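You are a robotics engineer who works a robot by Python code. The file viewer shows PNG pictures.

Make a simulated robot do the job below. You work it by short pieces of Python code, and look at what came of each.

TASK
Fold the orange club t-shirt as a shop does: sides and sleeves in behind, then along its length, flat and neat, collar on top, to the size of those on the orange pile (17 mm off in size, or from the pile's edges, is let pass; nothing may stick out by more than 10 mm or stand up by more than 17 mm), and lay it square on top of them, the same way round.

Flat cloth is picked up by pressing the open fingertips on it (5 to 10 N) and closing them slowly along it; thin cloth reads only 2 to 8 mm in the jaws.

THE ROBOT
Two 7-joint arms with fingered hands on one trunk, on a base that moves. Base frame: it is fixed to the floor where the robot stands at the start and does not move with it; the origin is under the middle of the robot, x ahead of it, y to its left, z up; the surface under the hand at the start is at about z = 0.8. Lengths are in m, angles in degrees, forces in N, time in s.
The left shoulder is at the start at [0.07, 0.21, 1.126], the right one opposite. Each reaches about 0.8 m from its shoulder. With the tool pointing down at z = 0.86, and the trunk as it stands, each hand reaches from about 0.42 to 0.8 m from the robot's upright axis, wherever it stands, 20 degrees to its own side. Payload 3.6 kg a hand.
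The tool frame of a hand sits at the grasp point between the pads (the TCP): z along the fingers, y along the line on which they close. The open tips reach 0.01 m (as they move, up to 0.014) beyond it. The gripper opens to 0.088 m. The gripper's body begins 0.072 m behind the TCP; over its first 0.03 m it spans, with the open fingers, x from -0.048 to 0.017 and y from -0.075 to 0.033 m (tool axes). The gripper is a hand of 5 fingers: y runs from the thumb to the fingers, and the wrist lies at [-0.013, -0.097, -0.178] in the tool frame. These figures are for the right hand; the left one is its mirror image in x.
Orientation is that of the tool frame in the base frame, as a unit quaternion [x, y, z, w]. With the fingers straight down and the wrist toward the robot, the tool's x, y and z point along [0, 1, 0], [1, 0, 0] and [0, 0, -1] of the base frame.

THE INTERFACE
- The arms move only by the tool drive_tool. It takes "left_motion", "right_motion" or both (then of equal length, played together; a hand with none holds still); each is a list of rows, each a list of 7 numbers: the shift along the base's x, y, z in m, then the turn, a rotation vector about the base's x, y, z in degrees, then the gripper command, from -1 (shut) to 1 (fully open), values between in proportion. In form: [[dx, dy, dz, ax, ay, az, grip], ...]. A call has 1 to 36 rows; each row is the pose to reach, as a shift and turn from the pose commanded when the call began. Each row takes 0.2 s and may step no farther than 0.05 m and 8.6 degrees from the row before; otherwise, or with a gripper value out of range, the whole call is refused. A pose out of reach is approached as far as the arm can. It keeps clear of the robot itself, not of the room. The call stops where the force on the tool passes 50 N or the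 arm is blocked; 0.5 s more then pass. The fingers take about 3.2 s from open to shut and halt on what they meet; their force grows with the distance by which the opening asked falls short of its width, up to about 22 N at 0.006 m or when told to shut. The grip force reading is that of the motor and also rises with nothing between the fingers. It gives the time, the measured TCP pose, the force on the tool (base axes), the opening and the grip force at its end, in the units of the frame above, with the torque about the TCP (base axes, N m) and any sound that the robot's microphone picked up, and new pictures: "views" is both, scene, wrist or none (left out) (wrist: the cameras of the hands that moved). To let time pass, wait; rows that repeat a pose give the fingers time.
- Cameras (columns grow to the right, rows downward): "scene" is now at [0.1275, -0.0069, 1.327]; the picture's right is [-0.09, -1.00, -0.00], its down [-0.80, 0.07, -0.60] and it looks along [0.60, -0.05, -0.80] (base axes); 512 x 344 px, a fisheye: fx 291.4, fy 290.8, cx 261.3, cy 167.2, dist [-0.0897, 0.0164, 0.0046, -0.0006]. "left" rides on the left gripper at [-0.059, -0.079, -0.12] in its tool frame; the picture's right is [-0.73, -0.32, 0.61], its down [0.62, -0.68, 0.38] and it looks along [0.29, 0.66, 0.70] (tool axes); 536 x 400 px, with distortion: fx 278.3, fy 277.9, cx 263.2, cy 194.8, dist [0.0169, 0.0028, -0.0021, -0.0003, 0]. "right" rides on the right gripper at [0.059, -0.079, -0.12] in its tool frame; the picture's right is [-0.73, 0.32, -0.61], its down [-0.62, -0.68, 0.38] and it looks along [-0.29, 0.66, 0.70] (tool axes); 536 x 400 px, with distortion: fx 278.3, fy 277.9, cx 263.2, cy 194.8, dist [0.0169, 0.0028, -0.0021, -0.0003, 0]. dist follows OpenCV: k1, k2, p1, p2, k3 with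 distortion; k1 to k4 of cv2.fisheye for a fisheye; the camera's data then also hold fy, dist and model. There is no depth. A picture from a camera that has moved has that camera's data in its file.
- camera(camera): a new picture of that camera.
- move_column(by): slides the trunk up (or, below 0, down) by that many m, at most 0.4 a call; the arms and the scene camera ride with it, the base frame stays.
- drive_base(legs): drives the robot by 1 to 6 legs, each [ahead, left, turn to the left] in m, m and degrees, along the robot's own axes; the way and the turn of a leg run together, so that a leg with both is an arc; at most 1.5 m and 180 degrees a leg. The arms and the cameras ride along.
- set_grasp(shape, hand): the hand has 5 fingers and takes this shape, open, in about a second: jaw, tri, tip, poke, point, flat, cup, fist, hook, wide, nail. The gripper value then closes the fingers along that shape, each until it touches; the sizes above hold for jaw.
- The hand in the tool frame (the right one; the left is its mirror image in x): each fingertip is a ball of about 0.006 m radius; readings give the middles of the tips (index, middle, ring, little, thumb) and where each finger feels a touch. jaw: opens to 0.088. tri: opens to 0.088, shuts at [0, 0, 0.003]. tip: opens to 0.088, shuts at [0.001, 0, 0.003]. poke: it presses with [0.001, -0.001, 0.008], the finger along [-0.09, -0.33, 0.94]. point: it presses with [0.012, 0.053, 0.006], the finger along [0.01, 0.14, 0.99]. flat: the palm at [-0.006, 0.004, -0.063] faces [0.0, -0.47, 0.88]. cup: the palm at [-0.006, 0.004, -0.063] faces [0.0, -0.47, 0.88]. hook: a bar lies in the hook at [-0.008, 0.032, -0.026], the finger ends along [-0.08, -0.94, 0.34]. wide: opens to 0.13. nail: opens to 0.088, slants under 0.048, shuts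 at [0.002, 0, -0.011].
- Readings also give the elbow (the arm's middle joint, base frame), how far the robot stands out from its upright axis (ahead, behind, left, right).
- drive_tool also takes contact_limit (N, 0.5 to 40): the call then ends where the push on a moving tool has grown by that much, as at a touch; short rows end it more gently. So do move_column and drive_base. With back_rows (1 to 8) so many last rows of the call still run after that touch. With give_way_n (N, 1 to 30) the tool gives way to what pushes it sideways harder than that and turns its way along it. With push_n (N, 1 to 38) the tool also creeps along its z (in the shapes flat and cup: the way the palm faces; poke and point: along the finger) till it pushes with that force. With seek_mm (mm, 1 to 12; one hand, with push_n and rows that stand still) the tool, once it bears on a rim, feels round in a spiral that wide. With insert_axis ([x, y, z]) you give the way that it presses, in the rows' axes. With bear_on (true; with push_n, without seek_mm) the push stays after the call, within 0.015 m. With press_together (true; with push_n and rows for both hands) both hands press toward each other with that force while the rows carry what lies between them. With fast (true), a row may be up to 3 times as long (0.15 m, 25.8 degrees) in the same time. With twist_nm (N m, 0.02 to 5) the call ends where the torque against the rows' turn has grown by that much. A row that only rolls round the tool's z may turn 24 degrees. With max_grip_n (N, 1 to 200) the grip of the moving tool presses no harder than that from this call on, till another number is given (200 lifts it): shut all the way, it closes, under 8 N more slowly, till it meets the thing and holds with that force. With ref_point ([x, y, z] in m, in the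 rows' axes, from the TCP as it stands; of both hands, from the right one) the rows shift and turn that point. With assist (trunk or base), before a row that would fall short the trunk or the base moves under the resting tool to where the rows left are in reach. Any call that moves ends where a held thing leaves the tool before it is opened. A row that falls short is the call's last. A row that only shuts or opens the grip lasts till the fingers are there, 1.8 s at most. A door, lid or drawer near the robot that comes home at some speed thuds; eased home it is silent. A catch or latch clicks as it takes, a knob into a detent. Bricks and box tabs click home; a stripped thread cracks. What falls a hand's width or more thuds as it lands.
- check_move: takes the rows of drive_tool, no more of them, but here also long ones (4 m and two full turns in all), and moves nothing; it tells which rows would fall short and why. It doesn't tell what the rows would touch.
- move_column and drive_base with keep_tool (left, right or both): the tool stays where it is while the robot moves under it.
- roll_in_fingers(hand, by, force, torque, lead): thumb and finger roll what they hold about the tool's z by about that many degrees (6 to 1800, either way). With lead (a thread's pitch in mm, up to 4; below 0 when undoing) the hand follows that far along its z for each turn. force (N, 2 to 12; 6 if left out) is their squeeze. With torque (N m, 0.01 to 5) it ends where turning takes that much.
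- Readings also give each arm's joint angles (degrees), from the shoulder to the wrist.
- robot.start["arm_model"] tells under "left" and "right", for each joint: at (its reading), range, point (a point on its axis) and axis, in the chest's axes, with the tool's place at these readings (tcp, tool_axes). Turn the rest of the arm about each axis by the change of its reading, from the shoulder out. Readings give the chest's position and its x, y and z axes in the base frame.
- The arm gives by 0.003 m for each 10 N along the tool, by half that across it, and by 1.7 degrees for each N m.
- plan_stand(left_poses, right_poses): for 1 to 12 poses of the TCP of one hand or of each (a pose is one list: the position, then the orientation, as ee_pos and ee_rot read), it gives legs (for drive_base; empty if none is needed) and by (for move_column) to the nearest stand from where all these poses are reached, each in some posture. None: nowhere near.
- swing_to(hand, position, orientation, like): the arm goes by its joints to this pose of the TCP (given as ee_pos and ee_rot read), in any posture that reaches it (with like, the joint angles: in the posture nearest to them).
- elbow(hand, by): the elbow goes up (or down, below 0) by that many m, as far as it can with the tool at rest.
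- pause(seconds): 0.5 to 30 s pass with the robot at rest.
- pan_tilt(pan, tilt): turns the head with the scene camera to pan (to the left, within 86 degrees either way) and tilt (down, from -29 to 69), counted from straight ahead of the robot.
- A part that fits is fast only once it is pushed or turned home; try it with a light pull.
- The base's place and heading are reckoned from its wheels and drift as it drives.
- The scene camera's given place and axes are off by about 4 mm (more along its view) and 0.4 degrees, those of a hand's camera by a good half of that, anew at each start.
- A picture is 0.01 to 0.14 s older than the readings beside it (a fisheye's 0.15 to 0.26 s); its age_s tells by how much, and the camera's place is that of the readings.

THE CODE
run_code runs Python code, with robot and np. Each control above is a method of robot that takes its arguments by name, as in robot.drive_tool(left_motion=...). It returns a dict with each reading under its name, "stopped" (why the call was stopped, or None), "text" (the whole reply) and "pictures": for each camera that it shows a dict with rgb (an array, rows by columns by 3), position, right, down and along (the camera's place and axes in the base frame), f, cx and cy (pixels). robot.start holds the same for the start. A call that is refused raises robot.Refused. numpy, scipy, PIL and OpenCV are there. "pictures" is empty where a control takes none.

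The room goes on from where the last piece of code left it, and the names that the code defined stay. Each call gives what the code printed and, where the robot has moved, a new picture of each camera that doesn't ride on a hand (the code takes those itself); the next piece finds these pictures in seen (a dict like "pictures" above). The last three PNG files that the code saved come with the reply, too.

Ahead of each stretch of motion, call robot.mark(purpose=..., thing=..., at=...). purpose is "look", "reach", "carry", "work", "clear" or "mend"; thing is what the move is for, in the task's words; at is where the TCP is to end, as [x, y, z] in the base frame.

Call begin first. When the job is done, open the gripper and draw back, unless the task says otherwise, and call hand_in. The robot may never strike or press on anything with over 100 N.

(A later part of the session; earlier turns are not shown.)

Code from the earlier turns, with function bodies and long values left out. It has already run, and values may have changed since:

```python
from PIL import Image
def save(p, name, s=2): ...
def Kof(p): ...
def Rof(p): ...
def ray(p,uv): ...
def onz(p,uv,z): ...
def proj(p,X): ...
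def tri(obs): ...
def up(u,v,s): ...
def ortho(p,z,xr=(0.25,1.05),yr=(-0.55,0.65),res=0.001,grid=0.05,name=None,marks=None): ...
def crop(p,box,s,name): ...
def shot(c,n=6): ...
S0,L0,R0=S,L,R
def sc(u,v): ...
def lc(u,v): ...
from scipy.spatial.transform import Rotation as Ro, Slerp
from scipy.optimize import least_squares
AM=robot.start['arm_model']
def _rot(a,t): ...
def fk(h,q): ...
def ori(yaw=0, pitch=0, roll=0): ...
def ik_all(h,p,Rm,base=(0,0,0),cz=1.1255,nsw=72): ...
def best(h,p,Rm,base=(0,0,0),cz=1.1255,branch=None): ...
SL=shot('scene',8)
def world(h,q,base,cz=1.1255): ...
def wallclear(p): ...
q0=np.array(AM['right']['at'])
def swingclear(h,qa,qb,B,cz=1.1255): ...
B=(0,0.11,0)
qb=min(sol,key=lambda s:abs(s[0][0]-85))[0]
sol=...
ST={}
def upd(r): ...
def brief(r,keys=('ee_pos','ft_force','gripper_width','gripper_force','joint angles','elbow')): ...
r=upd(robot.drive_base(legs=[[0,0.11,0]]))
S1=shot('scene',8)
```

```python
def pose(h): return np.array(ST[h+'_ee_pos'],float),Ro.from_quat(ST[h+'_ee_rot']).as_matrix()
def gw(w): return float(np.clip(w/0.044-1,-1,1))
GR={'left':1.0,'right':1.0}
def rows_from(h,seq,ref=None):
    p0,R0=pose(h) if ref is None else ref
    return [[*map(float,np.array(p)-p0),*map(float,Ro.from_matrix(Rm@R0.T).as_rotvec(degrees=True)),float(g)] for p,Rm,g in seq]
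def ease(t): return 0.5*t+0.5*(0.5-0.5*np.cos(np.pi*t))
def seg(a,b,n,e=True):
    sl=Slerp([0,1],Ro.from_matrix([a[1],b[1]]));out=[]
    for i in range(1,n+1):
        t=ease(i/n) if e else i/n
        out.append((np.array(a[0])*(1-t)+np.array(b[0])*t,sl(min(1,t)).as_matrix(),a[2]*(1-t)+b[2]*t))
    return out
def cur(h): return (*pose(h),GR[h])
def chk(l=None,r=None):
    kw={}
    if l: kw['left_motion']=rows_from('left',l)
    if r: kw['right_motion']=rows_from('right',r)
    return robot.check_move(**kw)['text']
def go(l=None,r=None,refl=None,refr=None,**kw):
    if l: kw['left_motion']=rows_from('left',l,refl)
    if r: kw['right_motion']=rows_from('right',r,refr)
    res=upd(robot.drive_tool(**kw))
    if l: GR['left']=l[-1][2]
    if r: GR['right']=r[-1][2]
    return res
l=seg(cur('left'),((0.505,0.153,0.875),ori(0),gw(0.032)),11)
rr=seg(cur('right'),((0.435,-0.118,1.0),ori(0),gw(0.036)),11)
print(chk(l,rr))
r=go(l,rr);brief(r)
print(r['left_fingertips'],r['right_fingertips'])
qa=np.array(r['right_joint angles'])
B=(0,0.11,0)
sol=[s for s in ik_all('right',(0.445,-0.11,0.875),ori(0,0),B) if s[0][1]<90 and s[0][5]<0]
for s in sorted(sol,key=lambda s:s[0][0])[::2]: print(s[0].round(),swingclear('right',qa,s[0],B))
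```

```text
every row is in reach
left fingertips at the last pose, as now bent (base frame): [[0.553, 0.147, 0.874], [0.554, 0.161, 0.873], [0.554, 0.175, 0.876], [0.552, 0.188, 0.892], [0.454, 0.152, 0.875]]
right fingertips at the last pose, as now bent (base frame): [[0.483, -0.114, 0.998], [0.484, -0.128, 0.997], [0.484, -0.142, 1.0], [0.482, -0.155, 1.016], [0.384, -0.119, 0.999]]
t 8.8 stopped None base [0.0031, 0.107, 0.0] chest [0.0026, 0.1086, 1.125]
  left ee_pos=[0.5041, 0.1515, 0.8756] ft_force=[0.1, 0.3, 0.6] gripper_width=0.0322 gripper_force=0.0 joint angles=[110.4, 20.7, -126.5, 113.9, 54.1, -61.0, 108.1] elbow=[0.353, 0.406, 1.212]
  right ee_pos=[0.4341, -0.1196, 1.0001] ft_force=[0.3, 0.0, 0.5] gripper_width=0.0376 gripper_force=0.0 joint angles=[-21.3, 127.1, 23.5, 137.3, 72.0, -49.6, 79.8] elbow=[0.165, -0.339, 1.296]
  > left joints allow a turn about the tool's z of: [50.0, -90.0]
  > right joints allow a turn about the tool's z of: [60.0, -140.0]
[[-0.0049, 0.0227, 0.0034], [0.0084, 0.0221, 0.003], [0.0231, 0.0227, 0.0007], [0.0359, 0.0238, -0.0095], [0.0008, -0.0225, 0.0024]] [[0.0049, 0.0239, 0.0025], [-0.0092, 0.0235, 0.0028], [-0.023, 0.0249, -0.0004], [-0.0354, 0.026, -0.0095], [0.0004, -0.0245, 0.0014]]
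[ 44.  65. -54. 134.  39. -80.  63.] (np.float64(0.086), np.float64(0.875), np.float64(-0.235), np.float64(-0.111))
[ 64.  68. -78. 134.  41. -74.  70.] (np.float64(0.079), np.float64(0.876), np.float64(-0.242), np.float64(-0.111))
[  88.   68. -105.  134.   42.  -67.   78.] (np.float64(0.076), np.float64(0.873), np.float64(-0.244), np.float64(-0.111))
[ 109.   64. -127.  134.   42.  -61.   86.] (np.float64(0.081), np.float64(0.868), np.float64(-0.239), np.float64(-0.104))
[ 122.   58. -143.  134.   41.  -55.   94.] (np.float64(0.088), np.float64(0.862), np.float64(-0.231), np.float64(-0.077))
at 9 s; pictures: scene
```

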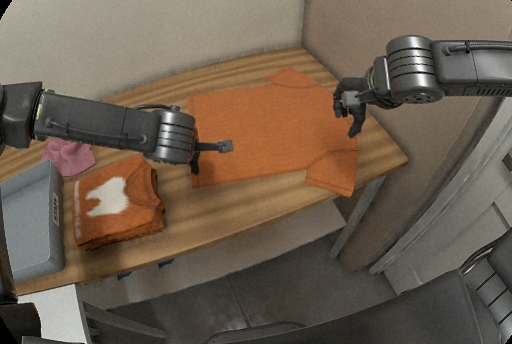

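```python
r=upd(robot.swing_to(hand='right',position=[0.445,-0.108,0.875],orientation=list(Ro.from_matrix(ori(0)).as_quat()),like=[88,68,-105,134,42,-67,78]))
brief(r)
L2=shot('left',5);R2=shot('right',5);S2=shot('scene',5)
save(L2,'l.png',2);save(R2,'r.png',2)
a=ortho(L2,0.797,xr=(0.38,0.66),yr=(0.02,0.26),res=0.0004,grid=0.02,name='a.png')
b=ortho(R2,0.797,xr=(0.38,0.66),yr=(-0.26,-0.02),res=0.0004,grid=0.02,name='b.png')
def hcat(names,out):
    ims=[Image.open(n) for n in names];W=sum(i.width for i in ims);H=max(i.height for i in ims);o=Image.new('RGB',(W,H));x=0
    for i in ims:o.paste(i,(x,0));x+=i.width
    o.save(out)
hcat(['l.png','r.png'],'lr.png');hcat(['a.png','b.png'],'ab.png')
import os
for n in ['a.png','b.png','l.png','r.png']: os.remove(n)
```

```text
t 12.0 stopped None base [0.0031, 0.107, 0.0] chest [0.0026, 0.1084, 1.1257]
  left ee_pos=[0.504, 0.1513, 0.8757] ft_force=[0.2, 0.1, 0.6] gripper_width=0.0322 gripper_force=0.0 joint angles=[110.3, 20.7, -126.6, 113.9, 54.1, -61.0, 108.3] elbow=[0.353, 0.406, 1.212]
  right ee_pos=[0.4445, -0.108, 0.8746] ft_force=[0.4, 0.3, 0.9] gripper_width=0.0376 gripper_force=0.0 joint angles=[84.4, 67.8, -100.0, 134.4, 41.3, -69.2, 77.7] elbow=[0.211, -0.374, 1.107]
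at 12 s; pictures: scene, ab.png
```

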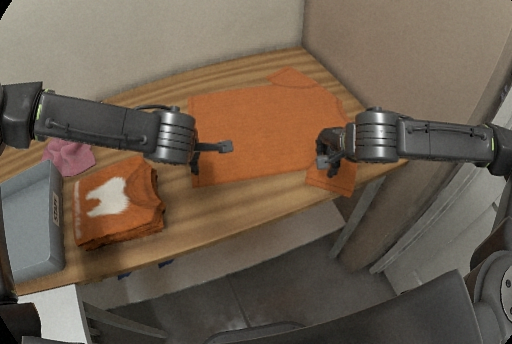

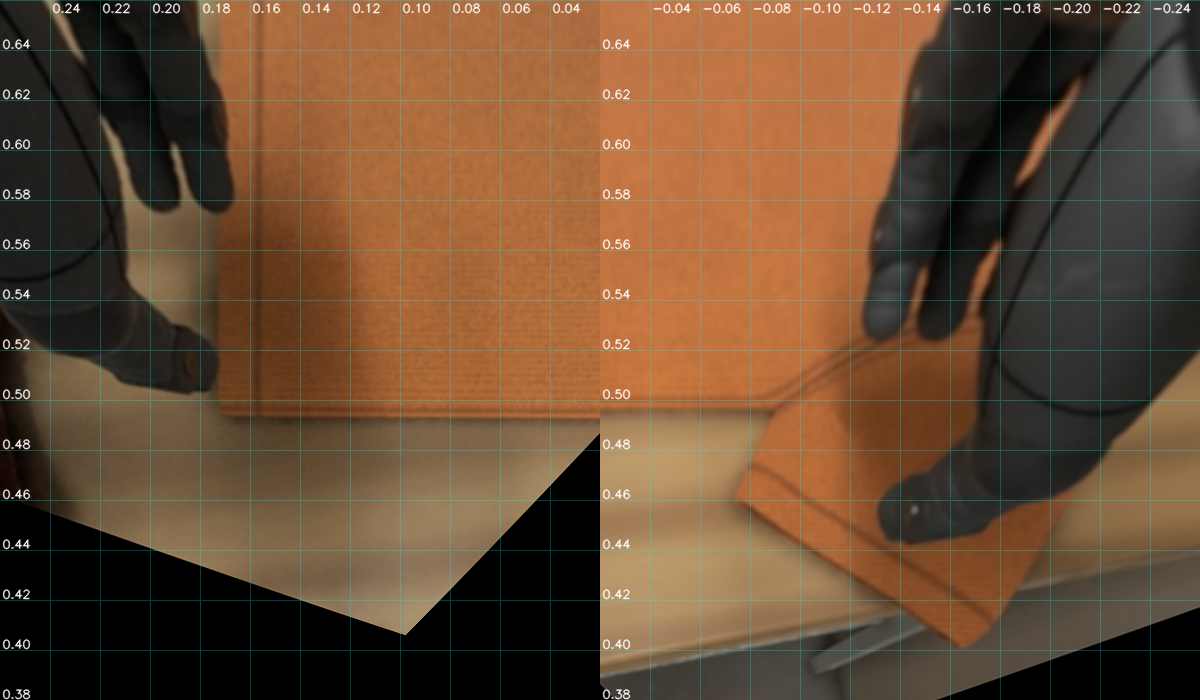

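```python
robot.mark(purpose='reach',thing='hem corner and near sleeve of the orange t-shirt',at=[0.447,-0.108,0.808])
l=seg(cur('left'),((0.502,0.153,0.820),ori(0),GR['left']),4)
rr=seg(cur('right'),((0.447,-0.108,0.820),ori(0),GR['right']),4)
r=go(l,rr);brief(r,('ee_pos','ft_force'))
def hold(h,n): return [[0,0,0,0,0,0,GR[h]]]*n
r=upd(robot.drive_tool(left_motion=hold('left',7),right_motion=hold('right',7),push_n=7))
print(r['text'])
def hands(name='lr.png',n=3,box=None,s=3):
    global Lh,Rh
    Lh=shot('left',n);Rh=shot('right',n)
    a=Image.fromarray(Lh['rgb']);b=Image.fromarray(Rh['rgb'])
    if box is None: box=(170,110,470,400)
    a=a.crop(box);b=b.crop((536-box[2],box[1],536-box[0],box[3]))
    o=Image.new('RGB',(a.width*2,a.height));o.paste(a,(0,0));o.paste(b,(a.width,0))
    o.resize((int(o.width*s),int(o.height*s)),Image.BICUBIC).save(name)
hands(s=2.5)
```

```text
t 13.4 stopped None base [0.0031, 0.107, 0.0] chest [0.0028, 0.1085, 1.1246]
  left ee_pos=[0.5015, 0.153, 0.8203] ft_force=[0.3, -0.1, 0.1]
  right ee_pos=[0.4472, -0.1082, 0.8203] ft_force=[0.4, 0.2, 0.6]
  > left joints allow a turn about the tool's z of: [50.0, -100.0]
  > right joints allow a turn about the tool's z of: [20.0, -50.0]
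clock: 15.4
left_ee_pos: [0.5022, 0.1534, 0.811]
left_ee_rot: [0.706, 0.708, 0.004, 0.002]
left_ft_force: [0.1, 1.8, 8.8]
left_mean force: [0.35, 0.39, 3.63]
left_wrist_torque: [-0.05, -0.09, 0.01]
left_gripper_width: 0.0312
left_gripper_force: 0.0
left_shape: jaw
left_fingertips: [[-0.0049, 0.0227, 0.0034], [0.009, 0.021, 0.003], [0.0231, 0.0227, 0.0007], [0.0359, 0.0238, -0.0095], [0.0008, -0.0225, 0.0024]]
left_joint angles: [99.1, 20.4, -126.8, 110.1, 43.1, -62.4, 111.3]
left_elbow: [0.365, 0.404, 1.154]
right_ee_pos: [0.4473, -0.1078, 0.8103]
right_ee_rot: [0.705, 0.71, 0.001, 0.006]
right_ft_force: [0.1, -0.5, 6.9]
right_mean force: [0.13, 0.22, 2.29]
right_wrist_torque: [-0.12, -0.16, -0.04]
right_gripper_width: 0.0376
right_gripper_force: 0.0
right_shape: jaw
right_fingertips: [[0.0049, 0.0239, 0.0025], [-0.0092, 0.0235, 0.0028], [-0.023, 0.0249, -0.0004], [-0.0354, 0.026, -0.0095], [0.0004, -0.0245, 0.0014]]
right_joint angles: [75.4, 64.6, -103.1, 128.9, 28.9, -64.2, 82.0]
right_elbow: [0.22, -0.366, 1.079]
left joints allow a turn about the tool's z of: [60.0, -100.0]
right joints allow a turn about the tool's z of: [20.0, -50.0]
trunk travel left (down, up): [-0.661, 0.279]
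robot x, y, heading: [0.0031, 0.107, 0.0]
stands out: [0.55, 0.27, 0.36, 0.54]
chest position: [0.0012, 0.1088, 1.1248]
chest axes: [[1.0, -0.0011, -0.0012], [0.0011, 1.0, 0.0005], [0.0012, -0.0006, 1.0]]
head pan, tilt: [-11.9, 53.0]
at 15 s; pictures: scene, lr.png
```

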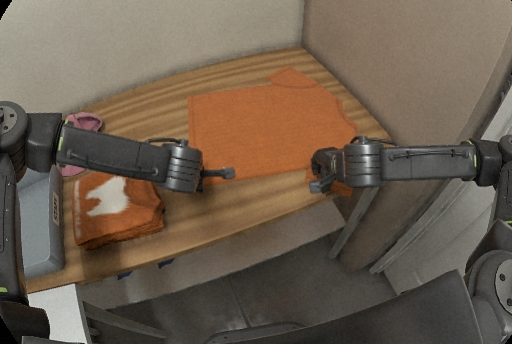

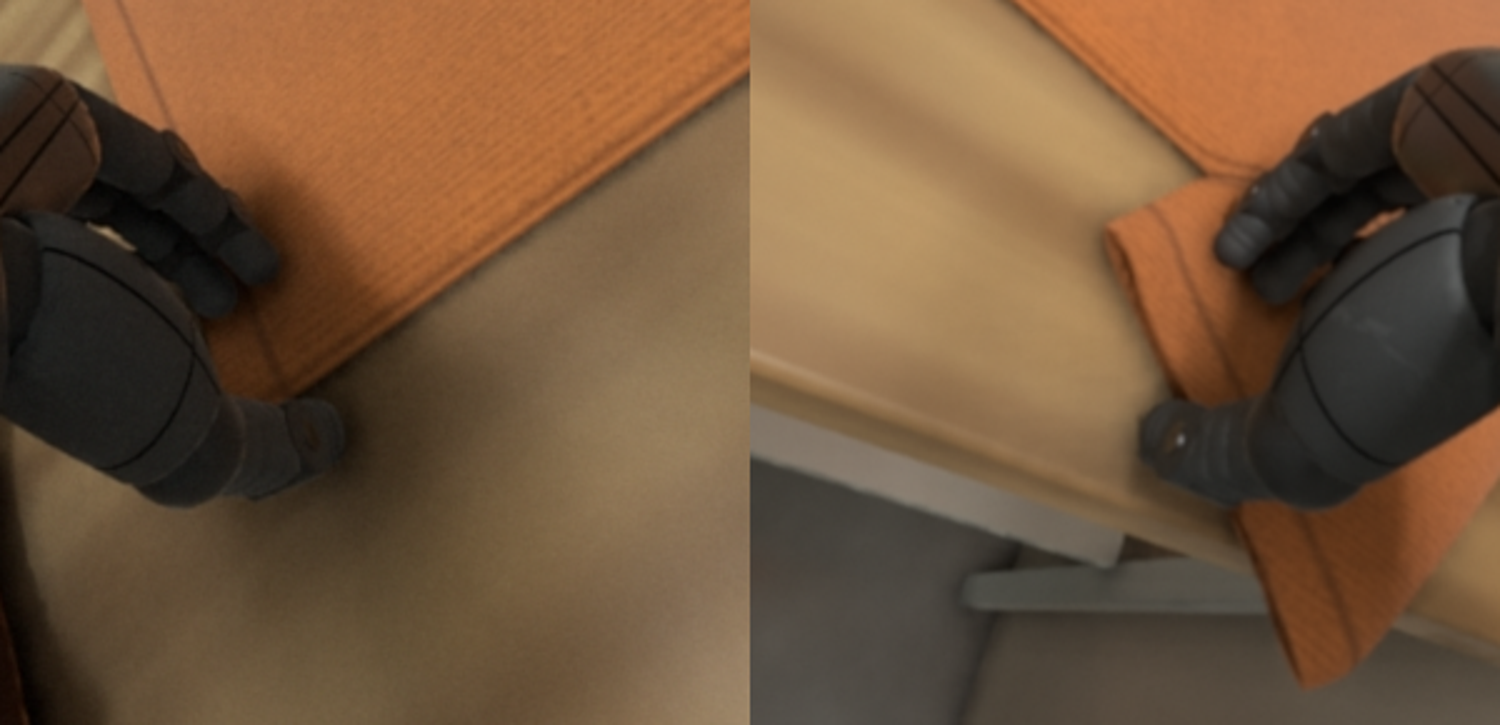

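```python
robot.mark(purpose='work',thing='pinch the near side of the orange t-shirt',at=[0.463,-0.108,0.81])
def pinch_rows(w0,dirv,rotv,n=9,lead=1,tail=2,wend=0.004,dz=0.0):
    rows=[];dirv=np.array(dirv,float)
    for i in range(lead): rows.append([0,0,0,*rotv,gw(w0)])
    for i in range(1,n+1):
        w=w0*(1-i/n);s=(w0-max(w,wend))/2
        rows.append([*(dirv*s+np.array([0,0,dz*i/n])),*rotv,gw(w)])
    rows+= [rows[-1]]*tail
    return [[float(v) for v in r] for r in rows]
r=upd(robot.drive_tool(left_motion=pinch_rows(0.032,(1,0,0),(0,-2,0)),right_motion=pinch_rows(0.036,(1,0,0),(0,-4,0)),push_n=7))
GR['left']=GR['right']=-1
brief(r);print(r['left_fingertips'],r['right_fingertips'])
hands(s=2.5)
```

```text
t 18.5 stopped None base [0.0032, 0.107, 0.0] chest [0.0008, 0.1089, 1.1247]
  left ee_pos=[0.5157, 0.1534, 0.8108] ft_force=[0.1, 1.3, 7.1] gripper_width=0.0046 gripper_force=21.9 joint angles=[98.2, 20.5, -126.5, 108.1, 41.2, -61.7, 111.1] elbow=[0.365, 0.405, 1.15]
  right ee_pos=[0.4627, -0.1075, 0.8097] ft_force=[-0.9, -1.4, 8.7] gripper_width=0.005 gripper_force=22.2 joint angles=[73.7, 64.0, -102.4, 127.4, 23.8, -62.7, 83.9] elbow=[0.221, -0.364, 1.074]
  > left joints allow a turn about the tool's z of: [60.0, -100.0]
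  > right joints allow a turn about the tool's z of: [20.0, -40.0]
[[-0.0098, 0.0093, 0.0037], [0.0089, 0.0032, 0.0011], [0.0228, 0.0022, 0.0], [0.036, 0.0056, -0.0103], [-0.0039, -0.0011, -0.0011]] [[0.0015, 0.0094, 0.0032], [-0.009, 0.0051, 0.0015], [-0.0227, 0.0028, 0.0003], [-0.0366, 0.0042, -0.0099], [0.0015, -0.0016, -0.0007]]
at 20 s; pictures: scene, lr.png
```

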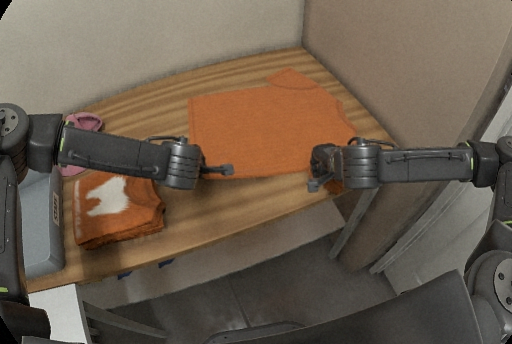

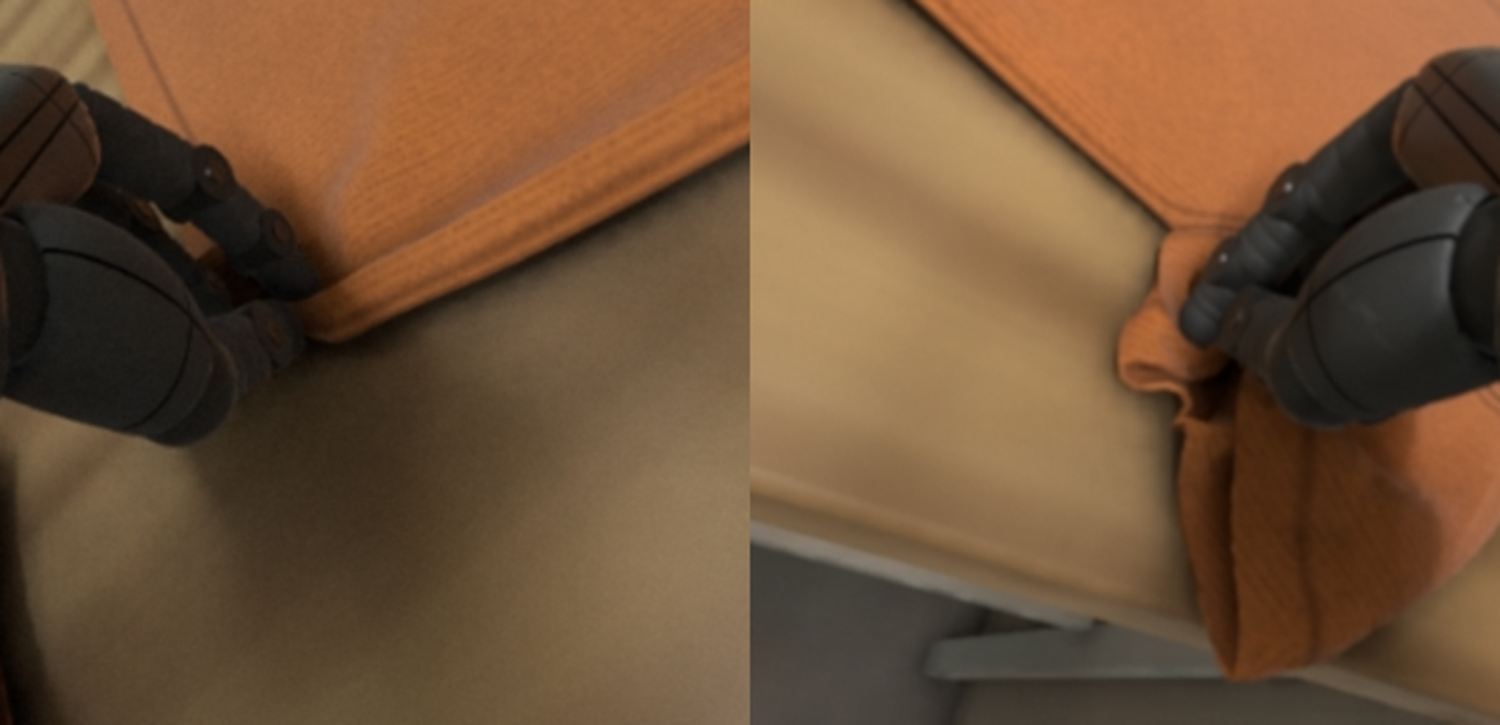

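```python
robot.mark(purpose='work',thing='fold the near side and sleeve of the orange t-shirt in',at=[0.657,-0.108,0.825])
def arc(p0,p1,H,o0,o1,ts,g=-1):
    p0=np.array(p0,float);p1=np.array(p1,float);out=[]
    for t in ts:
        a=np.pi*t;s=0.5-0.5*np.cos(a)
        p=p0+(p1-p0)*s;p[2]=p0[2]+(p1[2]-p0[2])*t+H*np.sin(a)
        out.append((p,ori(*(np.array(o0)*(1-t)+np.array(o1)*t)),g))
    return out
A_l=((0.5157,0.1534,0.811),(0.604,0.154,0.826),0.036,(0,2),(0,-24))
A_r=((0.4627,-0.1075,0.810),(0.657,-0.108,0.826),0.082,(0,4),(0,-20))
ts=np.linspace(0,1,19)[1:]
print(chk(arc(*A_l,ts),arc(*A_r,ts)))
r=go(arc(*A_l,ts[:10]),arc(*A_r,ts[:10]));brief(r)
hands(s=1.6,box=(0,0,536,400))
S3=shot('scene',4);crop(S3,(150,50,420,230),5,'s.png')
```

```text
every row is in reach
left fingertips at the last pose, as now bent (base frame): [[0.611, 0.143, 0.817], [0.607, 0.163, 0.82], [0.606, 0.177, 0.822], [0.612, 0.189, 0.831], [0.604, 0.151, 0.824]]
right fingertips at the last pose, as now bent (base frame): [[0.657, -0.104, 0.822], [0.663, -0.12, 0.818], [0.658, -0.132, 0.822], [0.663, -0.145, 0.832], [0.663, -0.11, 0.823]]
t 22.2 stopped None base [0.0031, 0.107, 0.0] chest [0.0035, 0.1086, 1.1251]
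  left ee_pos=[0.567, 0.1539, 0.852] ft_force=[0.4, -0.5, 0.1] gripper_width=0.0 gripper_force=22.1 joint angles=[101.8, 18.3, -121.0, 88.3, 76.3, -55.4, 77.4] elbow=[0.366, 0.392, 1.171]
  right ee_pos=[0.577, -0.1085, 0.8967] ft_force=[-0.8, 0.1, 0.1] gripper_width=0.0006 gripper_force=22.0 joint angles=[88.2, 49.5, -93.8, 97.1, 66.5, -67.1, 53.1] elbow=[0.29, -0.316, 1.116]
  > left joints allow a turn about the tool's z of: [100.0, -60.0]
  > right joints allow a turn about the tool's z of: [80.0, -90.0]
at 23 s; pictures: scene, lr.png, s.png
```

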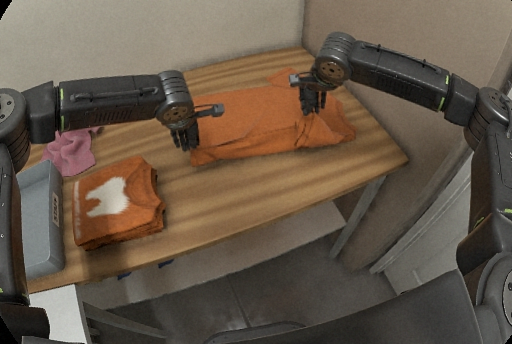

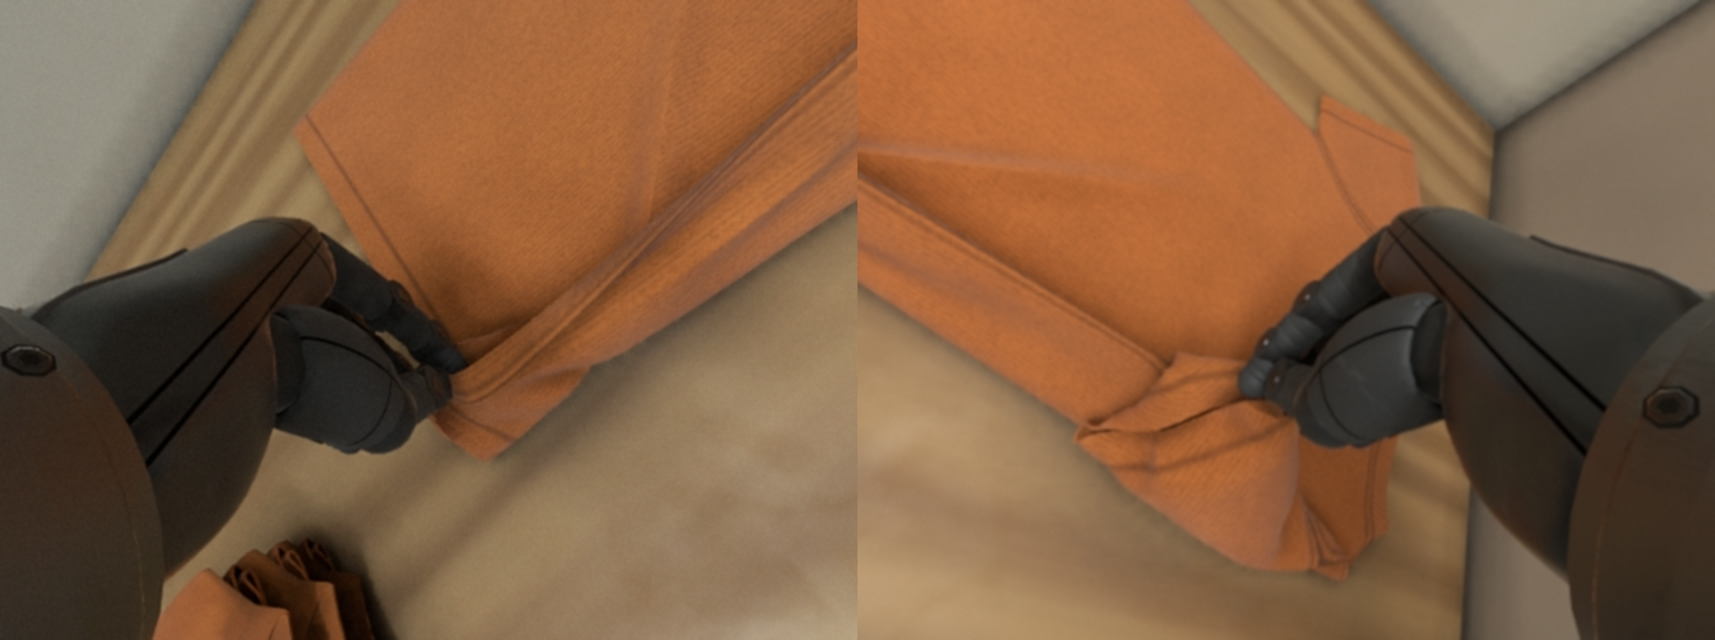

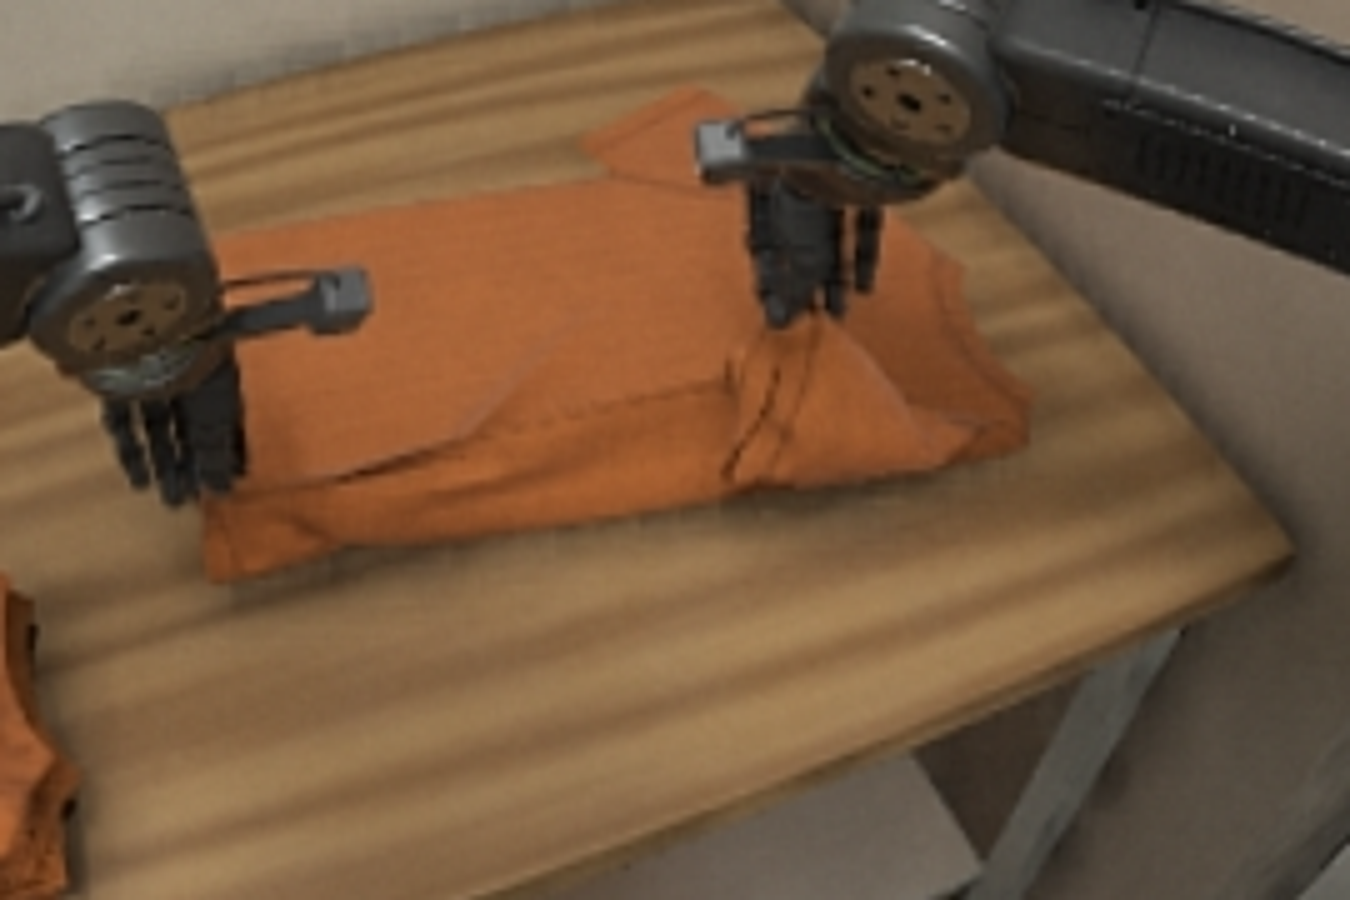

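```python
r=go(arc(*A_l,ts[10:]),arc(*A_r,ts[10:]));brief(r)
hands(s=1.6,box=(0,0,536,400))
S3=shot('scene',5);crop(S3,(150,50,420,230),5,'s.png')
_=ortho(S3,0.806,xr=(0.46,0.96),yr=(-0.36,0.26),res=0.0005,grid=0.02,name='o.png')
```

```text
t 24.9 stopped None base [0.0031, 0.107, 0.0] chest [0.0041, 0.1087, 1.1246]
  left ee_pos=[0.6043, 0.1537, 0.826] ft_force=[0.2, -0.6, -0.3] gripper_width=0.0 gripper_force=22.2 joint angles=[92.6, 10.5, -115.9, 61.0, 94.2, -60.7, 51.8] elbow=[0.377, 0.349, 1.126]
  right ee_pos=[0.6576, -0.1076, 0.8254] ft_force=[0.0, 0.7, 0.3] gripper_width=0.0004 gripper_force=22.2 joint angles=[81.3, 27.4, -92.6, 52.7, 79.5, -64.4, 28.1] elbow=[0.352, -0.217, 1.08]
  > left joints allow a turn about the tool's z of: [60.0, -40.0]
  > right joints allow a turn about the tool's z of: [50.0, -40.0]
at 25 s; pictures: scene, lr.png, s.png, o.png
```

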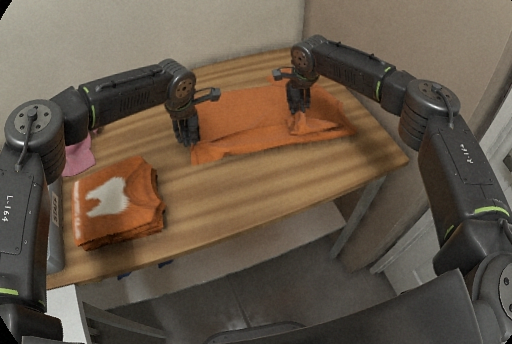

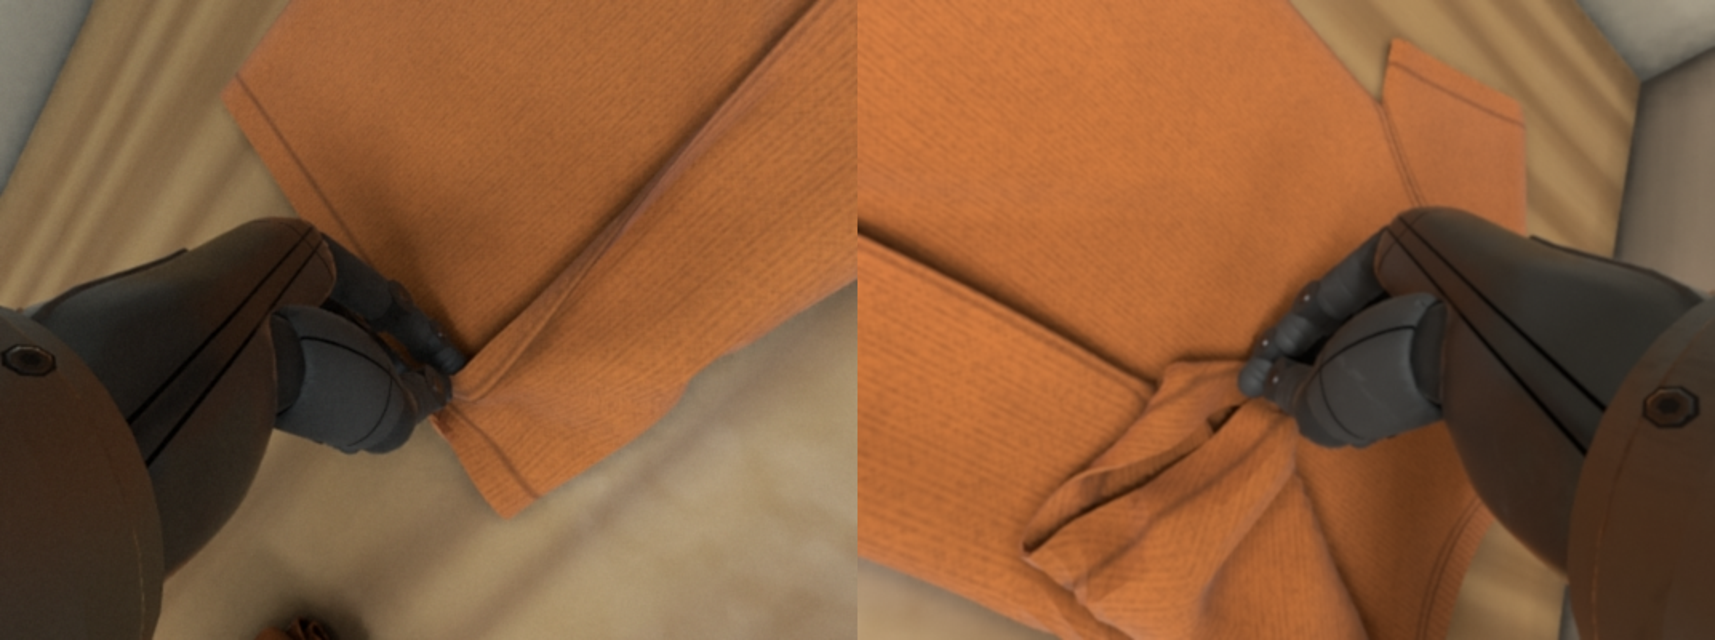

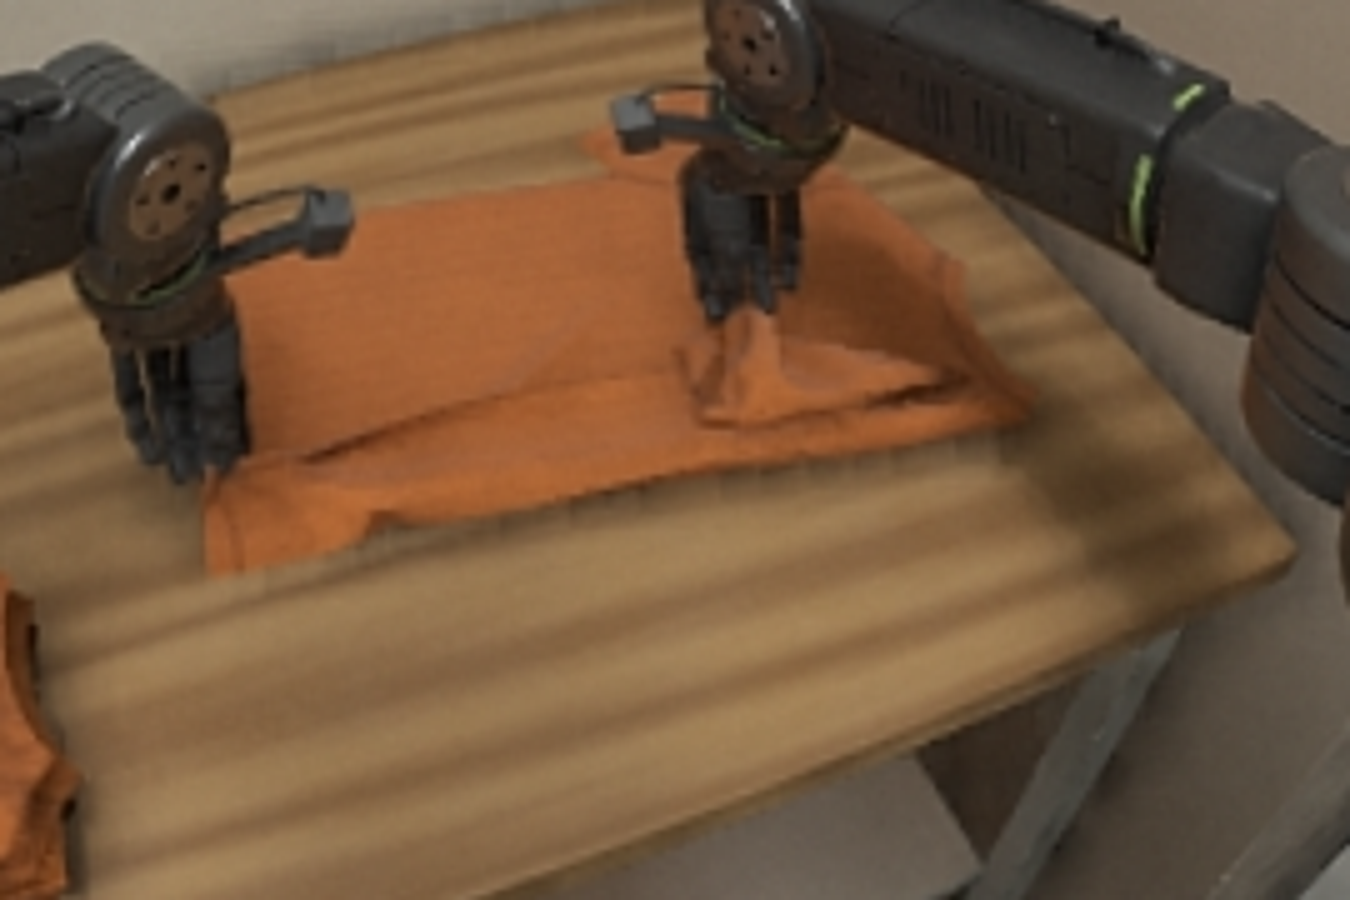

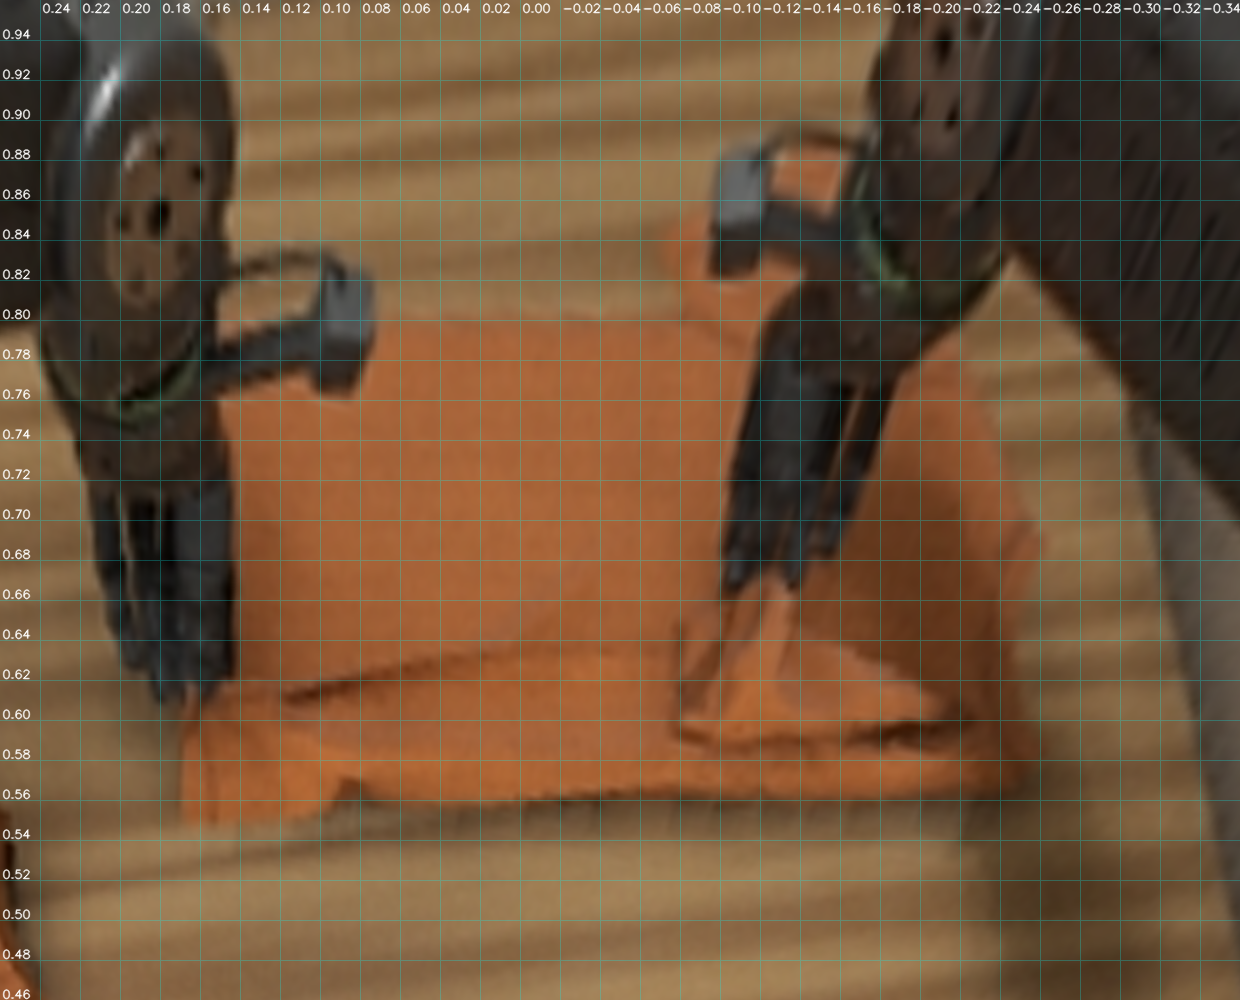

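```python
def obs_from_ortho(p,z,xy): return proj(p,[[xy[0],xy[1],z]])[0]
o795=lambda u,v:(0.96-v*0.0006,0.26-u*0.0006)
o797=lambda u,v:(0.96-v*0.0007,0.56-u*0.0007)
OB=[]
for n,uv in dict(hf=(143,232),hn=(143,779),fl=(557,160),ft=(710,68),nl=(556,838),nt=(711,937),cf=(890,417),cn=(892,597),tc=(1056,833)).items(): OB.append(('scene',S0,0,n,obs_from_ortho(S0,0.795,o795(*uv))))
for n,uv in dict(hf=(551,203),hn=(551,670),fl=(903,143),ft=(1032,63),nl=(903,722),nt=(1032,805),cf=(1190,359),cn=(1191,513),tc=(1330,714)).items(): OB.append(('scene',S1,1,n,obs_from_ortho(S1,0.797,o797(*uv))))
for n,uv in dict(fl=(546,133),ft=(701,40),fa=(573,209),cf=(895,399),cn=(895,586),tc=(1063,824)).items(): OB.append(('right',R0,0,n,obs_from_ortho(R0,0.795,o795(*uv))))
OB+= [('left',L0,0,'hf',np.array(up(617,316,2))),('left',L0,0,'hn',np.array(up(827,611,2))),('left',L0,0,'fl',np.array(up(796,118,2))),('left',L0,0,'fa',np.array(up(837,122,2)))]
OB+= [('left',L2,1,'hn',obs_from_ortho(L2,0.797,(0.4935,0.172)))]
for n,xy in dict(na=(0.497,-0.088),nl=(0.459,-0.074),nt=(0.401,-0.165)).items(): OB.append(('right',R2,1,n,obs_from_ortho(R2,0.797,xy)))
OB+= [('scene',SL,0,'hf',np.array(up(1389,402,3))),('scene',SL,0,'hn',np.array(up(1194,543,3))),('scene',SL,0,'nl',np.array(up(1337,822,3))),('scene',SL,0,'nt',np.array(up(1338,965,3)))]
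def corr(p,e):
    q=dict(p);Rm=Rof(p);q['position']=np.array(p['position'])+Rm.T@e[:3]
    Rn=Ro.from_rotvec(e[3:]).as_matrix()@Rm;q['right'],q['down'],q['along']=Rn;return q
CI={'scene':0,'left':6,'right':12}
def model_pts(m):
    cx,cy,th,w,yh,ya,xl,yl,xt,yt,xc,yc,tx,ty=m
    c,s=np.cos(th),np.sin(th);f=lambda a,b:np.array([cx+c*a-s*b,cy+s*a+c*b,0.802])
    return dict(hf=f(w,0),hn=f(-w,0),fa=f(w,ya),na=f(-w,ya),fl=f(xl,yl),nl=f(-xl,yl),ft=f(xt,yt),nt=f(-xt,yt),cf=f(xc,yc),cn=f(-xc,yc),tc=np.array([tx,ty,0.80]))
m0=np.array([0.656,0.172,0,0.163,0,-0.26,0.2,-0.246,0.258,-0.338,0.054,-0.446,0.46,-0.374])
def res(v):
    m=v[:14];e=v[14:32];od=v[32:35];P=model_pts(m);out=[]
    for c,p,st,n,uv in OB:
        X=P[n].copy()
        if st: X[:2]+=od[:2]+od[2]*np.array([-X[1],X[0]])
        out+=list((proj(corr(p,e[CI[c]:CI[c]+6]),X)[0]-uv)/(0.4 if c=='scene' else 0.8))
    sg=np.r_[[0.003,0.003,0.005],[np.radians(0.3)]*3,([0.002]*3+[np.radians(0.2)]*3)*2]
    return np.r_[out,e/sg,od/np.array([0.002,0.002,0.002]),m[4]]
so=least_squares(res,np.r_[m0,np.zeros(21)],x_scale=0.001)
print(np.sqrt(np.mean(so.fun**2)),so.x[:14].round(4));E={c:so.x[14+i:20+i] for c,i in CI.items()}
for c in E: print(c,E[c][:3].round(4),np.degrees(E[c][3:]).round(2))
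print(so.x[32:].round(4),{k:v.round(4) for k,v in model_pts(so.x[:14]).items()})
def C(p,c): return corr(p,E[c])
_=ortho(C(S3,'scene'),0.807,xr=(0.50,0.96),yr=(-0.32,0.22),res=0.0005,grid=0.02,name='o.png')
ortho(C(Lh,'left'),0.807,xr=(0.52,0.84),yr=(-0.04,0.22),res=0.0004,grid=0.02,name='a.png')
ortho(C(Rh,'right'),0.807,xr=(0.52,0.84),yr=(-0.30,0.04),res=0.0004,grid=0.02,name='b.png')
hcat(['a.png','b.png'],'ab.png');os.remove('a.png');os.remove('b.png')
```

```text
0.879969596928122 [ 0.659   0.1729 -0.0019  0.165  -0.     -0.2605  0.2022 -0.2463  0.2598
 -0.3369  0.0547 -0.4483  0.4624 -0.3746]
scene [-0.0016 -0.0029 -0.003 ] [-0.15 -0.11 -0.05]
left [-0.0031  0.0003 -0.0004] [ 0.02  0.11 -0.15]
right [-0.0004 -0.0013 -0.0009] [0.43 0.08 0.09]
[-0.0004  0.0004  0.0011] {'hf': array([0.824 , 0.1726, 0.802 ]), 'hn': array([0.4941, 0.1732, 0.802 ]), 'fa': array([ 0.8235, -0.0879,  0.802 ]), 'na': array([ 0.4936, -0.0873,  0.802 ]), 'fl': array([ 0.8608, -0.0738,  0.802 ]), 'nl': array([ 0.4563, -0.0731,  0.802 ]), 'ft': array([ 0.9182, -0.1645,  0.802 ]), 'nt': array([ 0.3986, -0.1635,  0.802 ]), 'cf': array([ 0.7129, -0.2755,  0.802 ]), 'cn': array([ 0.6035, -0.2753,  0.802 ]), 'tc': array([ 0.4624, -0.3746,  0.8   ])}
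at 25 s; pictures: o.png, ab.png
```

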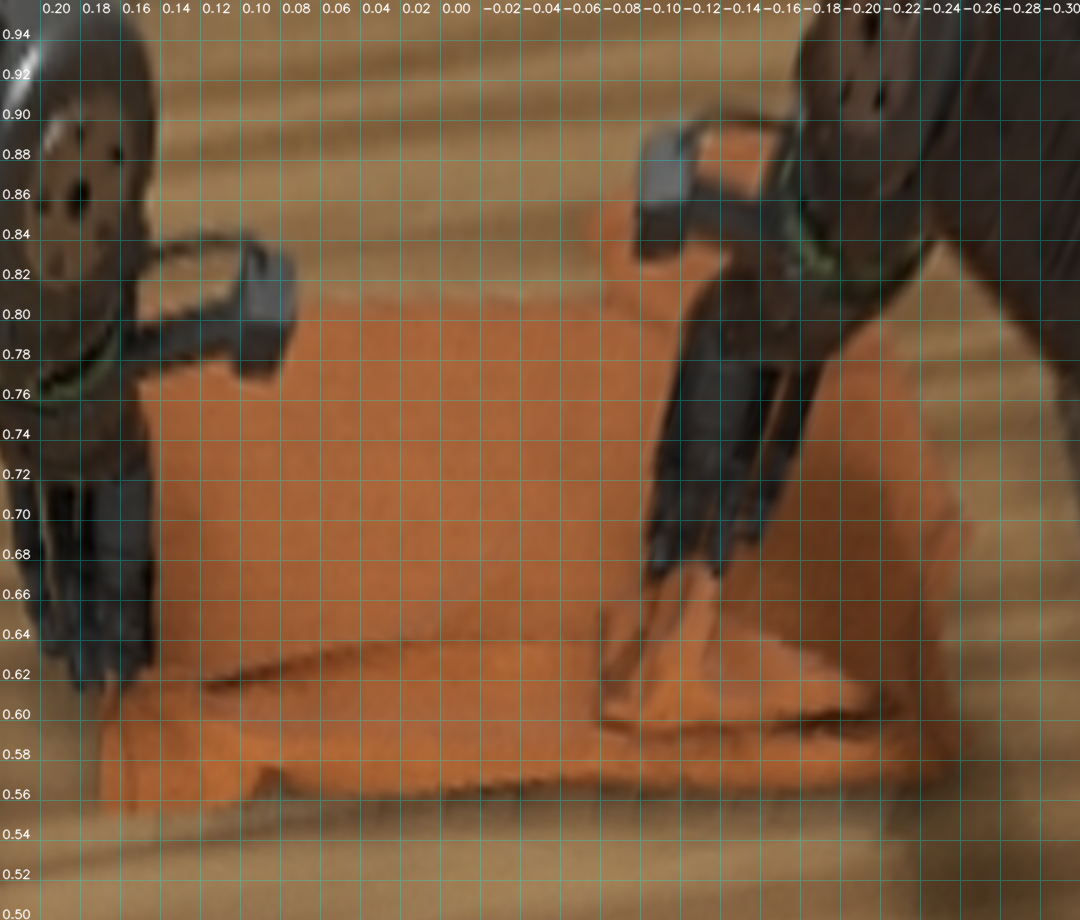

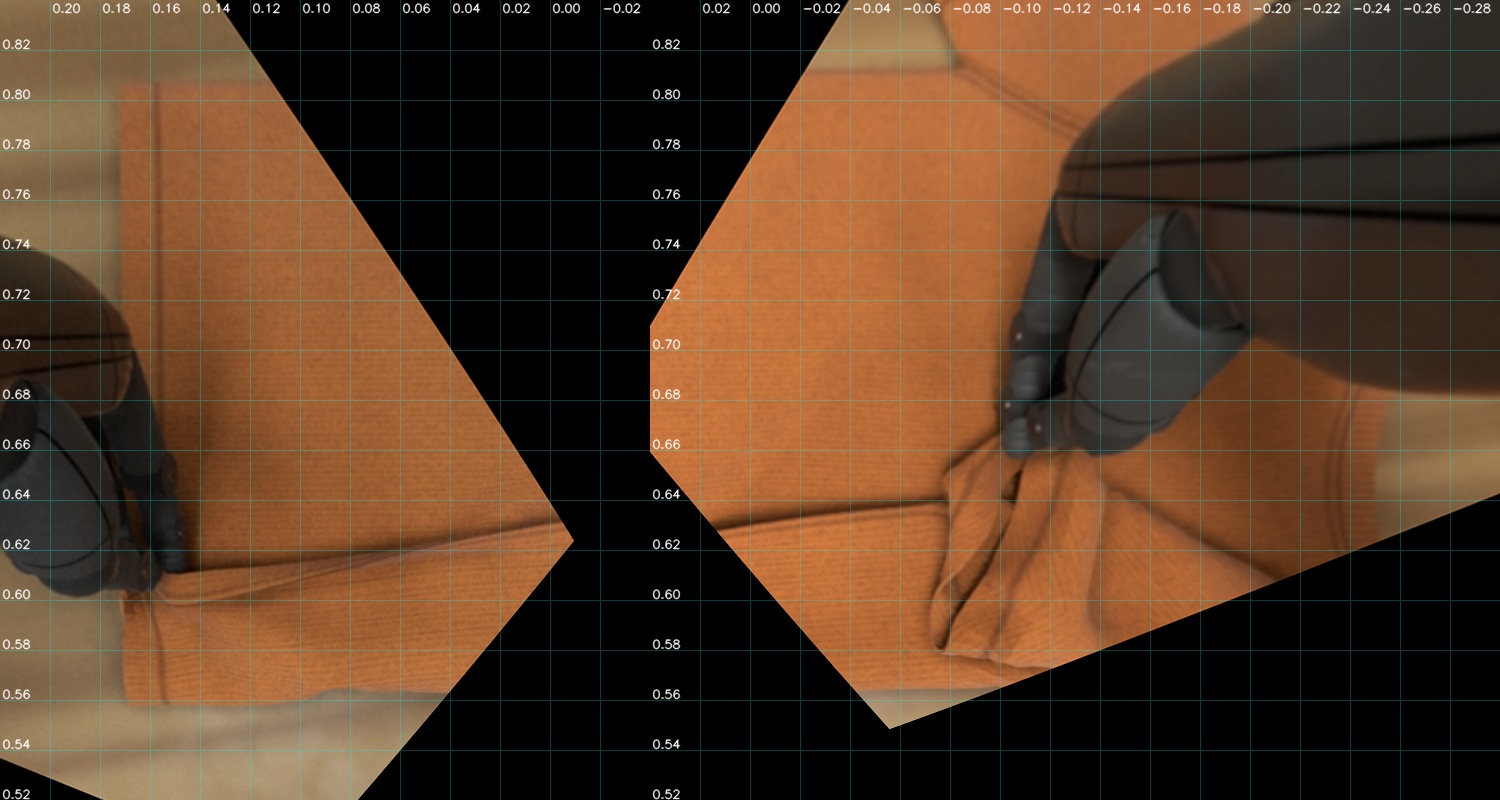

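```python
l=seg(cur('left'),((0.627,0.156,0.824),ori(0,-24),-1),4)
rr=seg(cur('right'),((0.666,-0.109,0.823),ori(0,-20),-1),4)
l+=seg(l[-1],((0.631,0.156,0.826),ori(0,-24),gw(0.028)),5,False)
rr+=seg(rr[-1],((0.670,-0.109,0.825),ori(0,-20),gw(0.028)),5,False)
print(chk(l,rr))
r=go(l,rr);brief(r)
hands(s=1.6,box=(0,0,536,400))
S3=shot('scene',5);crop(S3,(150,50,420,230),5,'s.png')
```

```text
every row is in reach
left fingertips at the last pose, as now bent (base frame): [[0.638, 0.15, 0.817], [0.634, 0.167, 0.822], [0.631, 0.179, 0.826], [0.636, 0.192, 0.834], [0.635, 0.157, 0.825]]
right fingertips at the last pose, as now bent (base frame): [[0.669, -0.104, 0.824], [0.676, -0.118, 0.819], [0.669, -0.132, 0.824], [0.675, -0.145, 0.834], [0.675, -0.11, 0.825]]
t 29.9 stopped None base [0.0031, 0.107, 0.0] chest [0.0043, 0.1087, 1.1246]
  left ee_pos=[0.6317, 0.1565, 0.8255] ft_force=[0.1, -0.2, -0.5] gripper_width=0.024 gripper_force=0.1 joint angles=[89.5, 6.2, -113.4, 48.0, 96.3, -62.6, 43.1] elbow=[0.378, 0.326, 1.11]
  right ee_pos=[0.6695, -0.1094, 0.8253] ft_force=[-0.3, 0.1, 0.1] gripper_width=0.0276 gripper_force=0.0 joint angles=[80.9, 23.7, -91.4, 44.7, 81.0, -64.9, 23.6] elbow=[0.358, -0.198, 1.078]
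  > left joints allow a turn about the tool's z of: [40.0, -30.0]
  > right joints allow a turn about the tool's z of: [40.0, -30.0]
at 30 s; pictures: scene, lr.png, s.png
```

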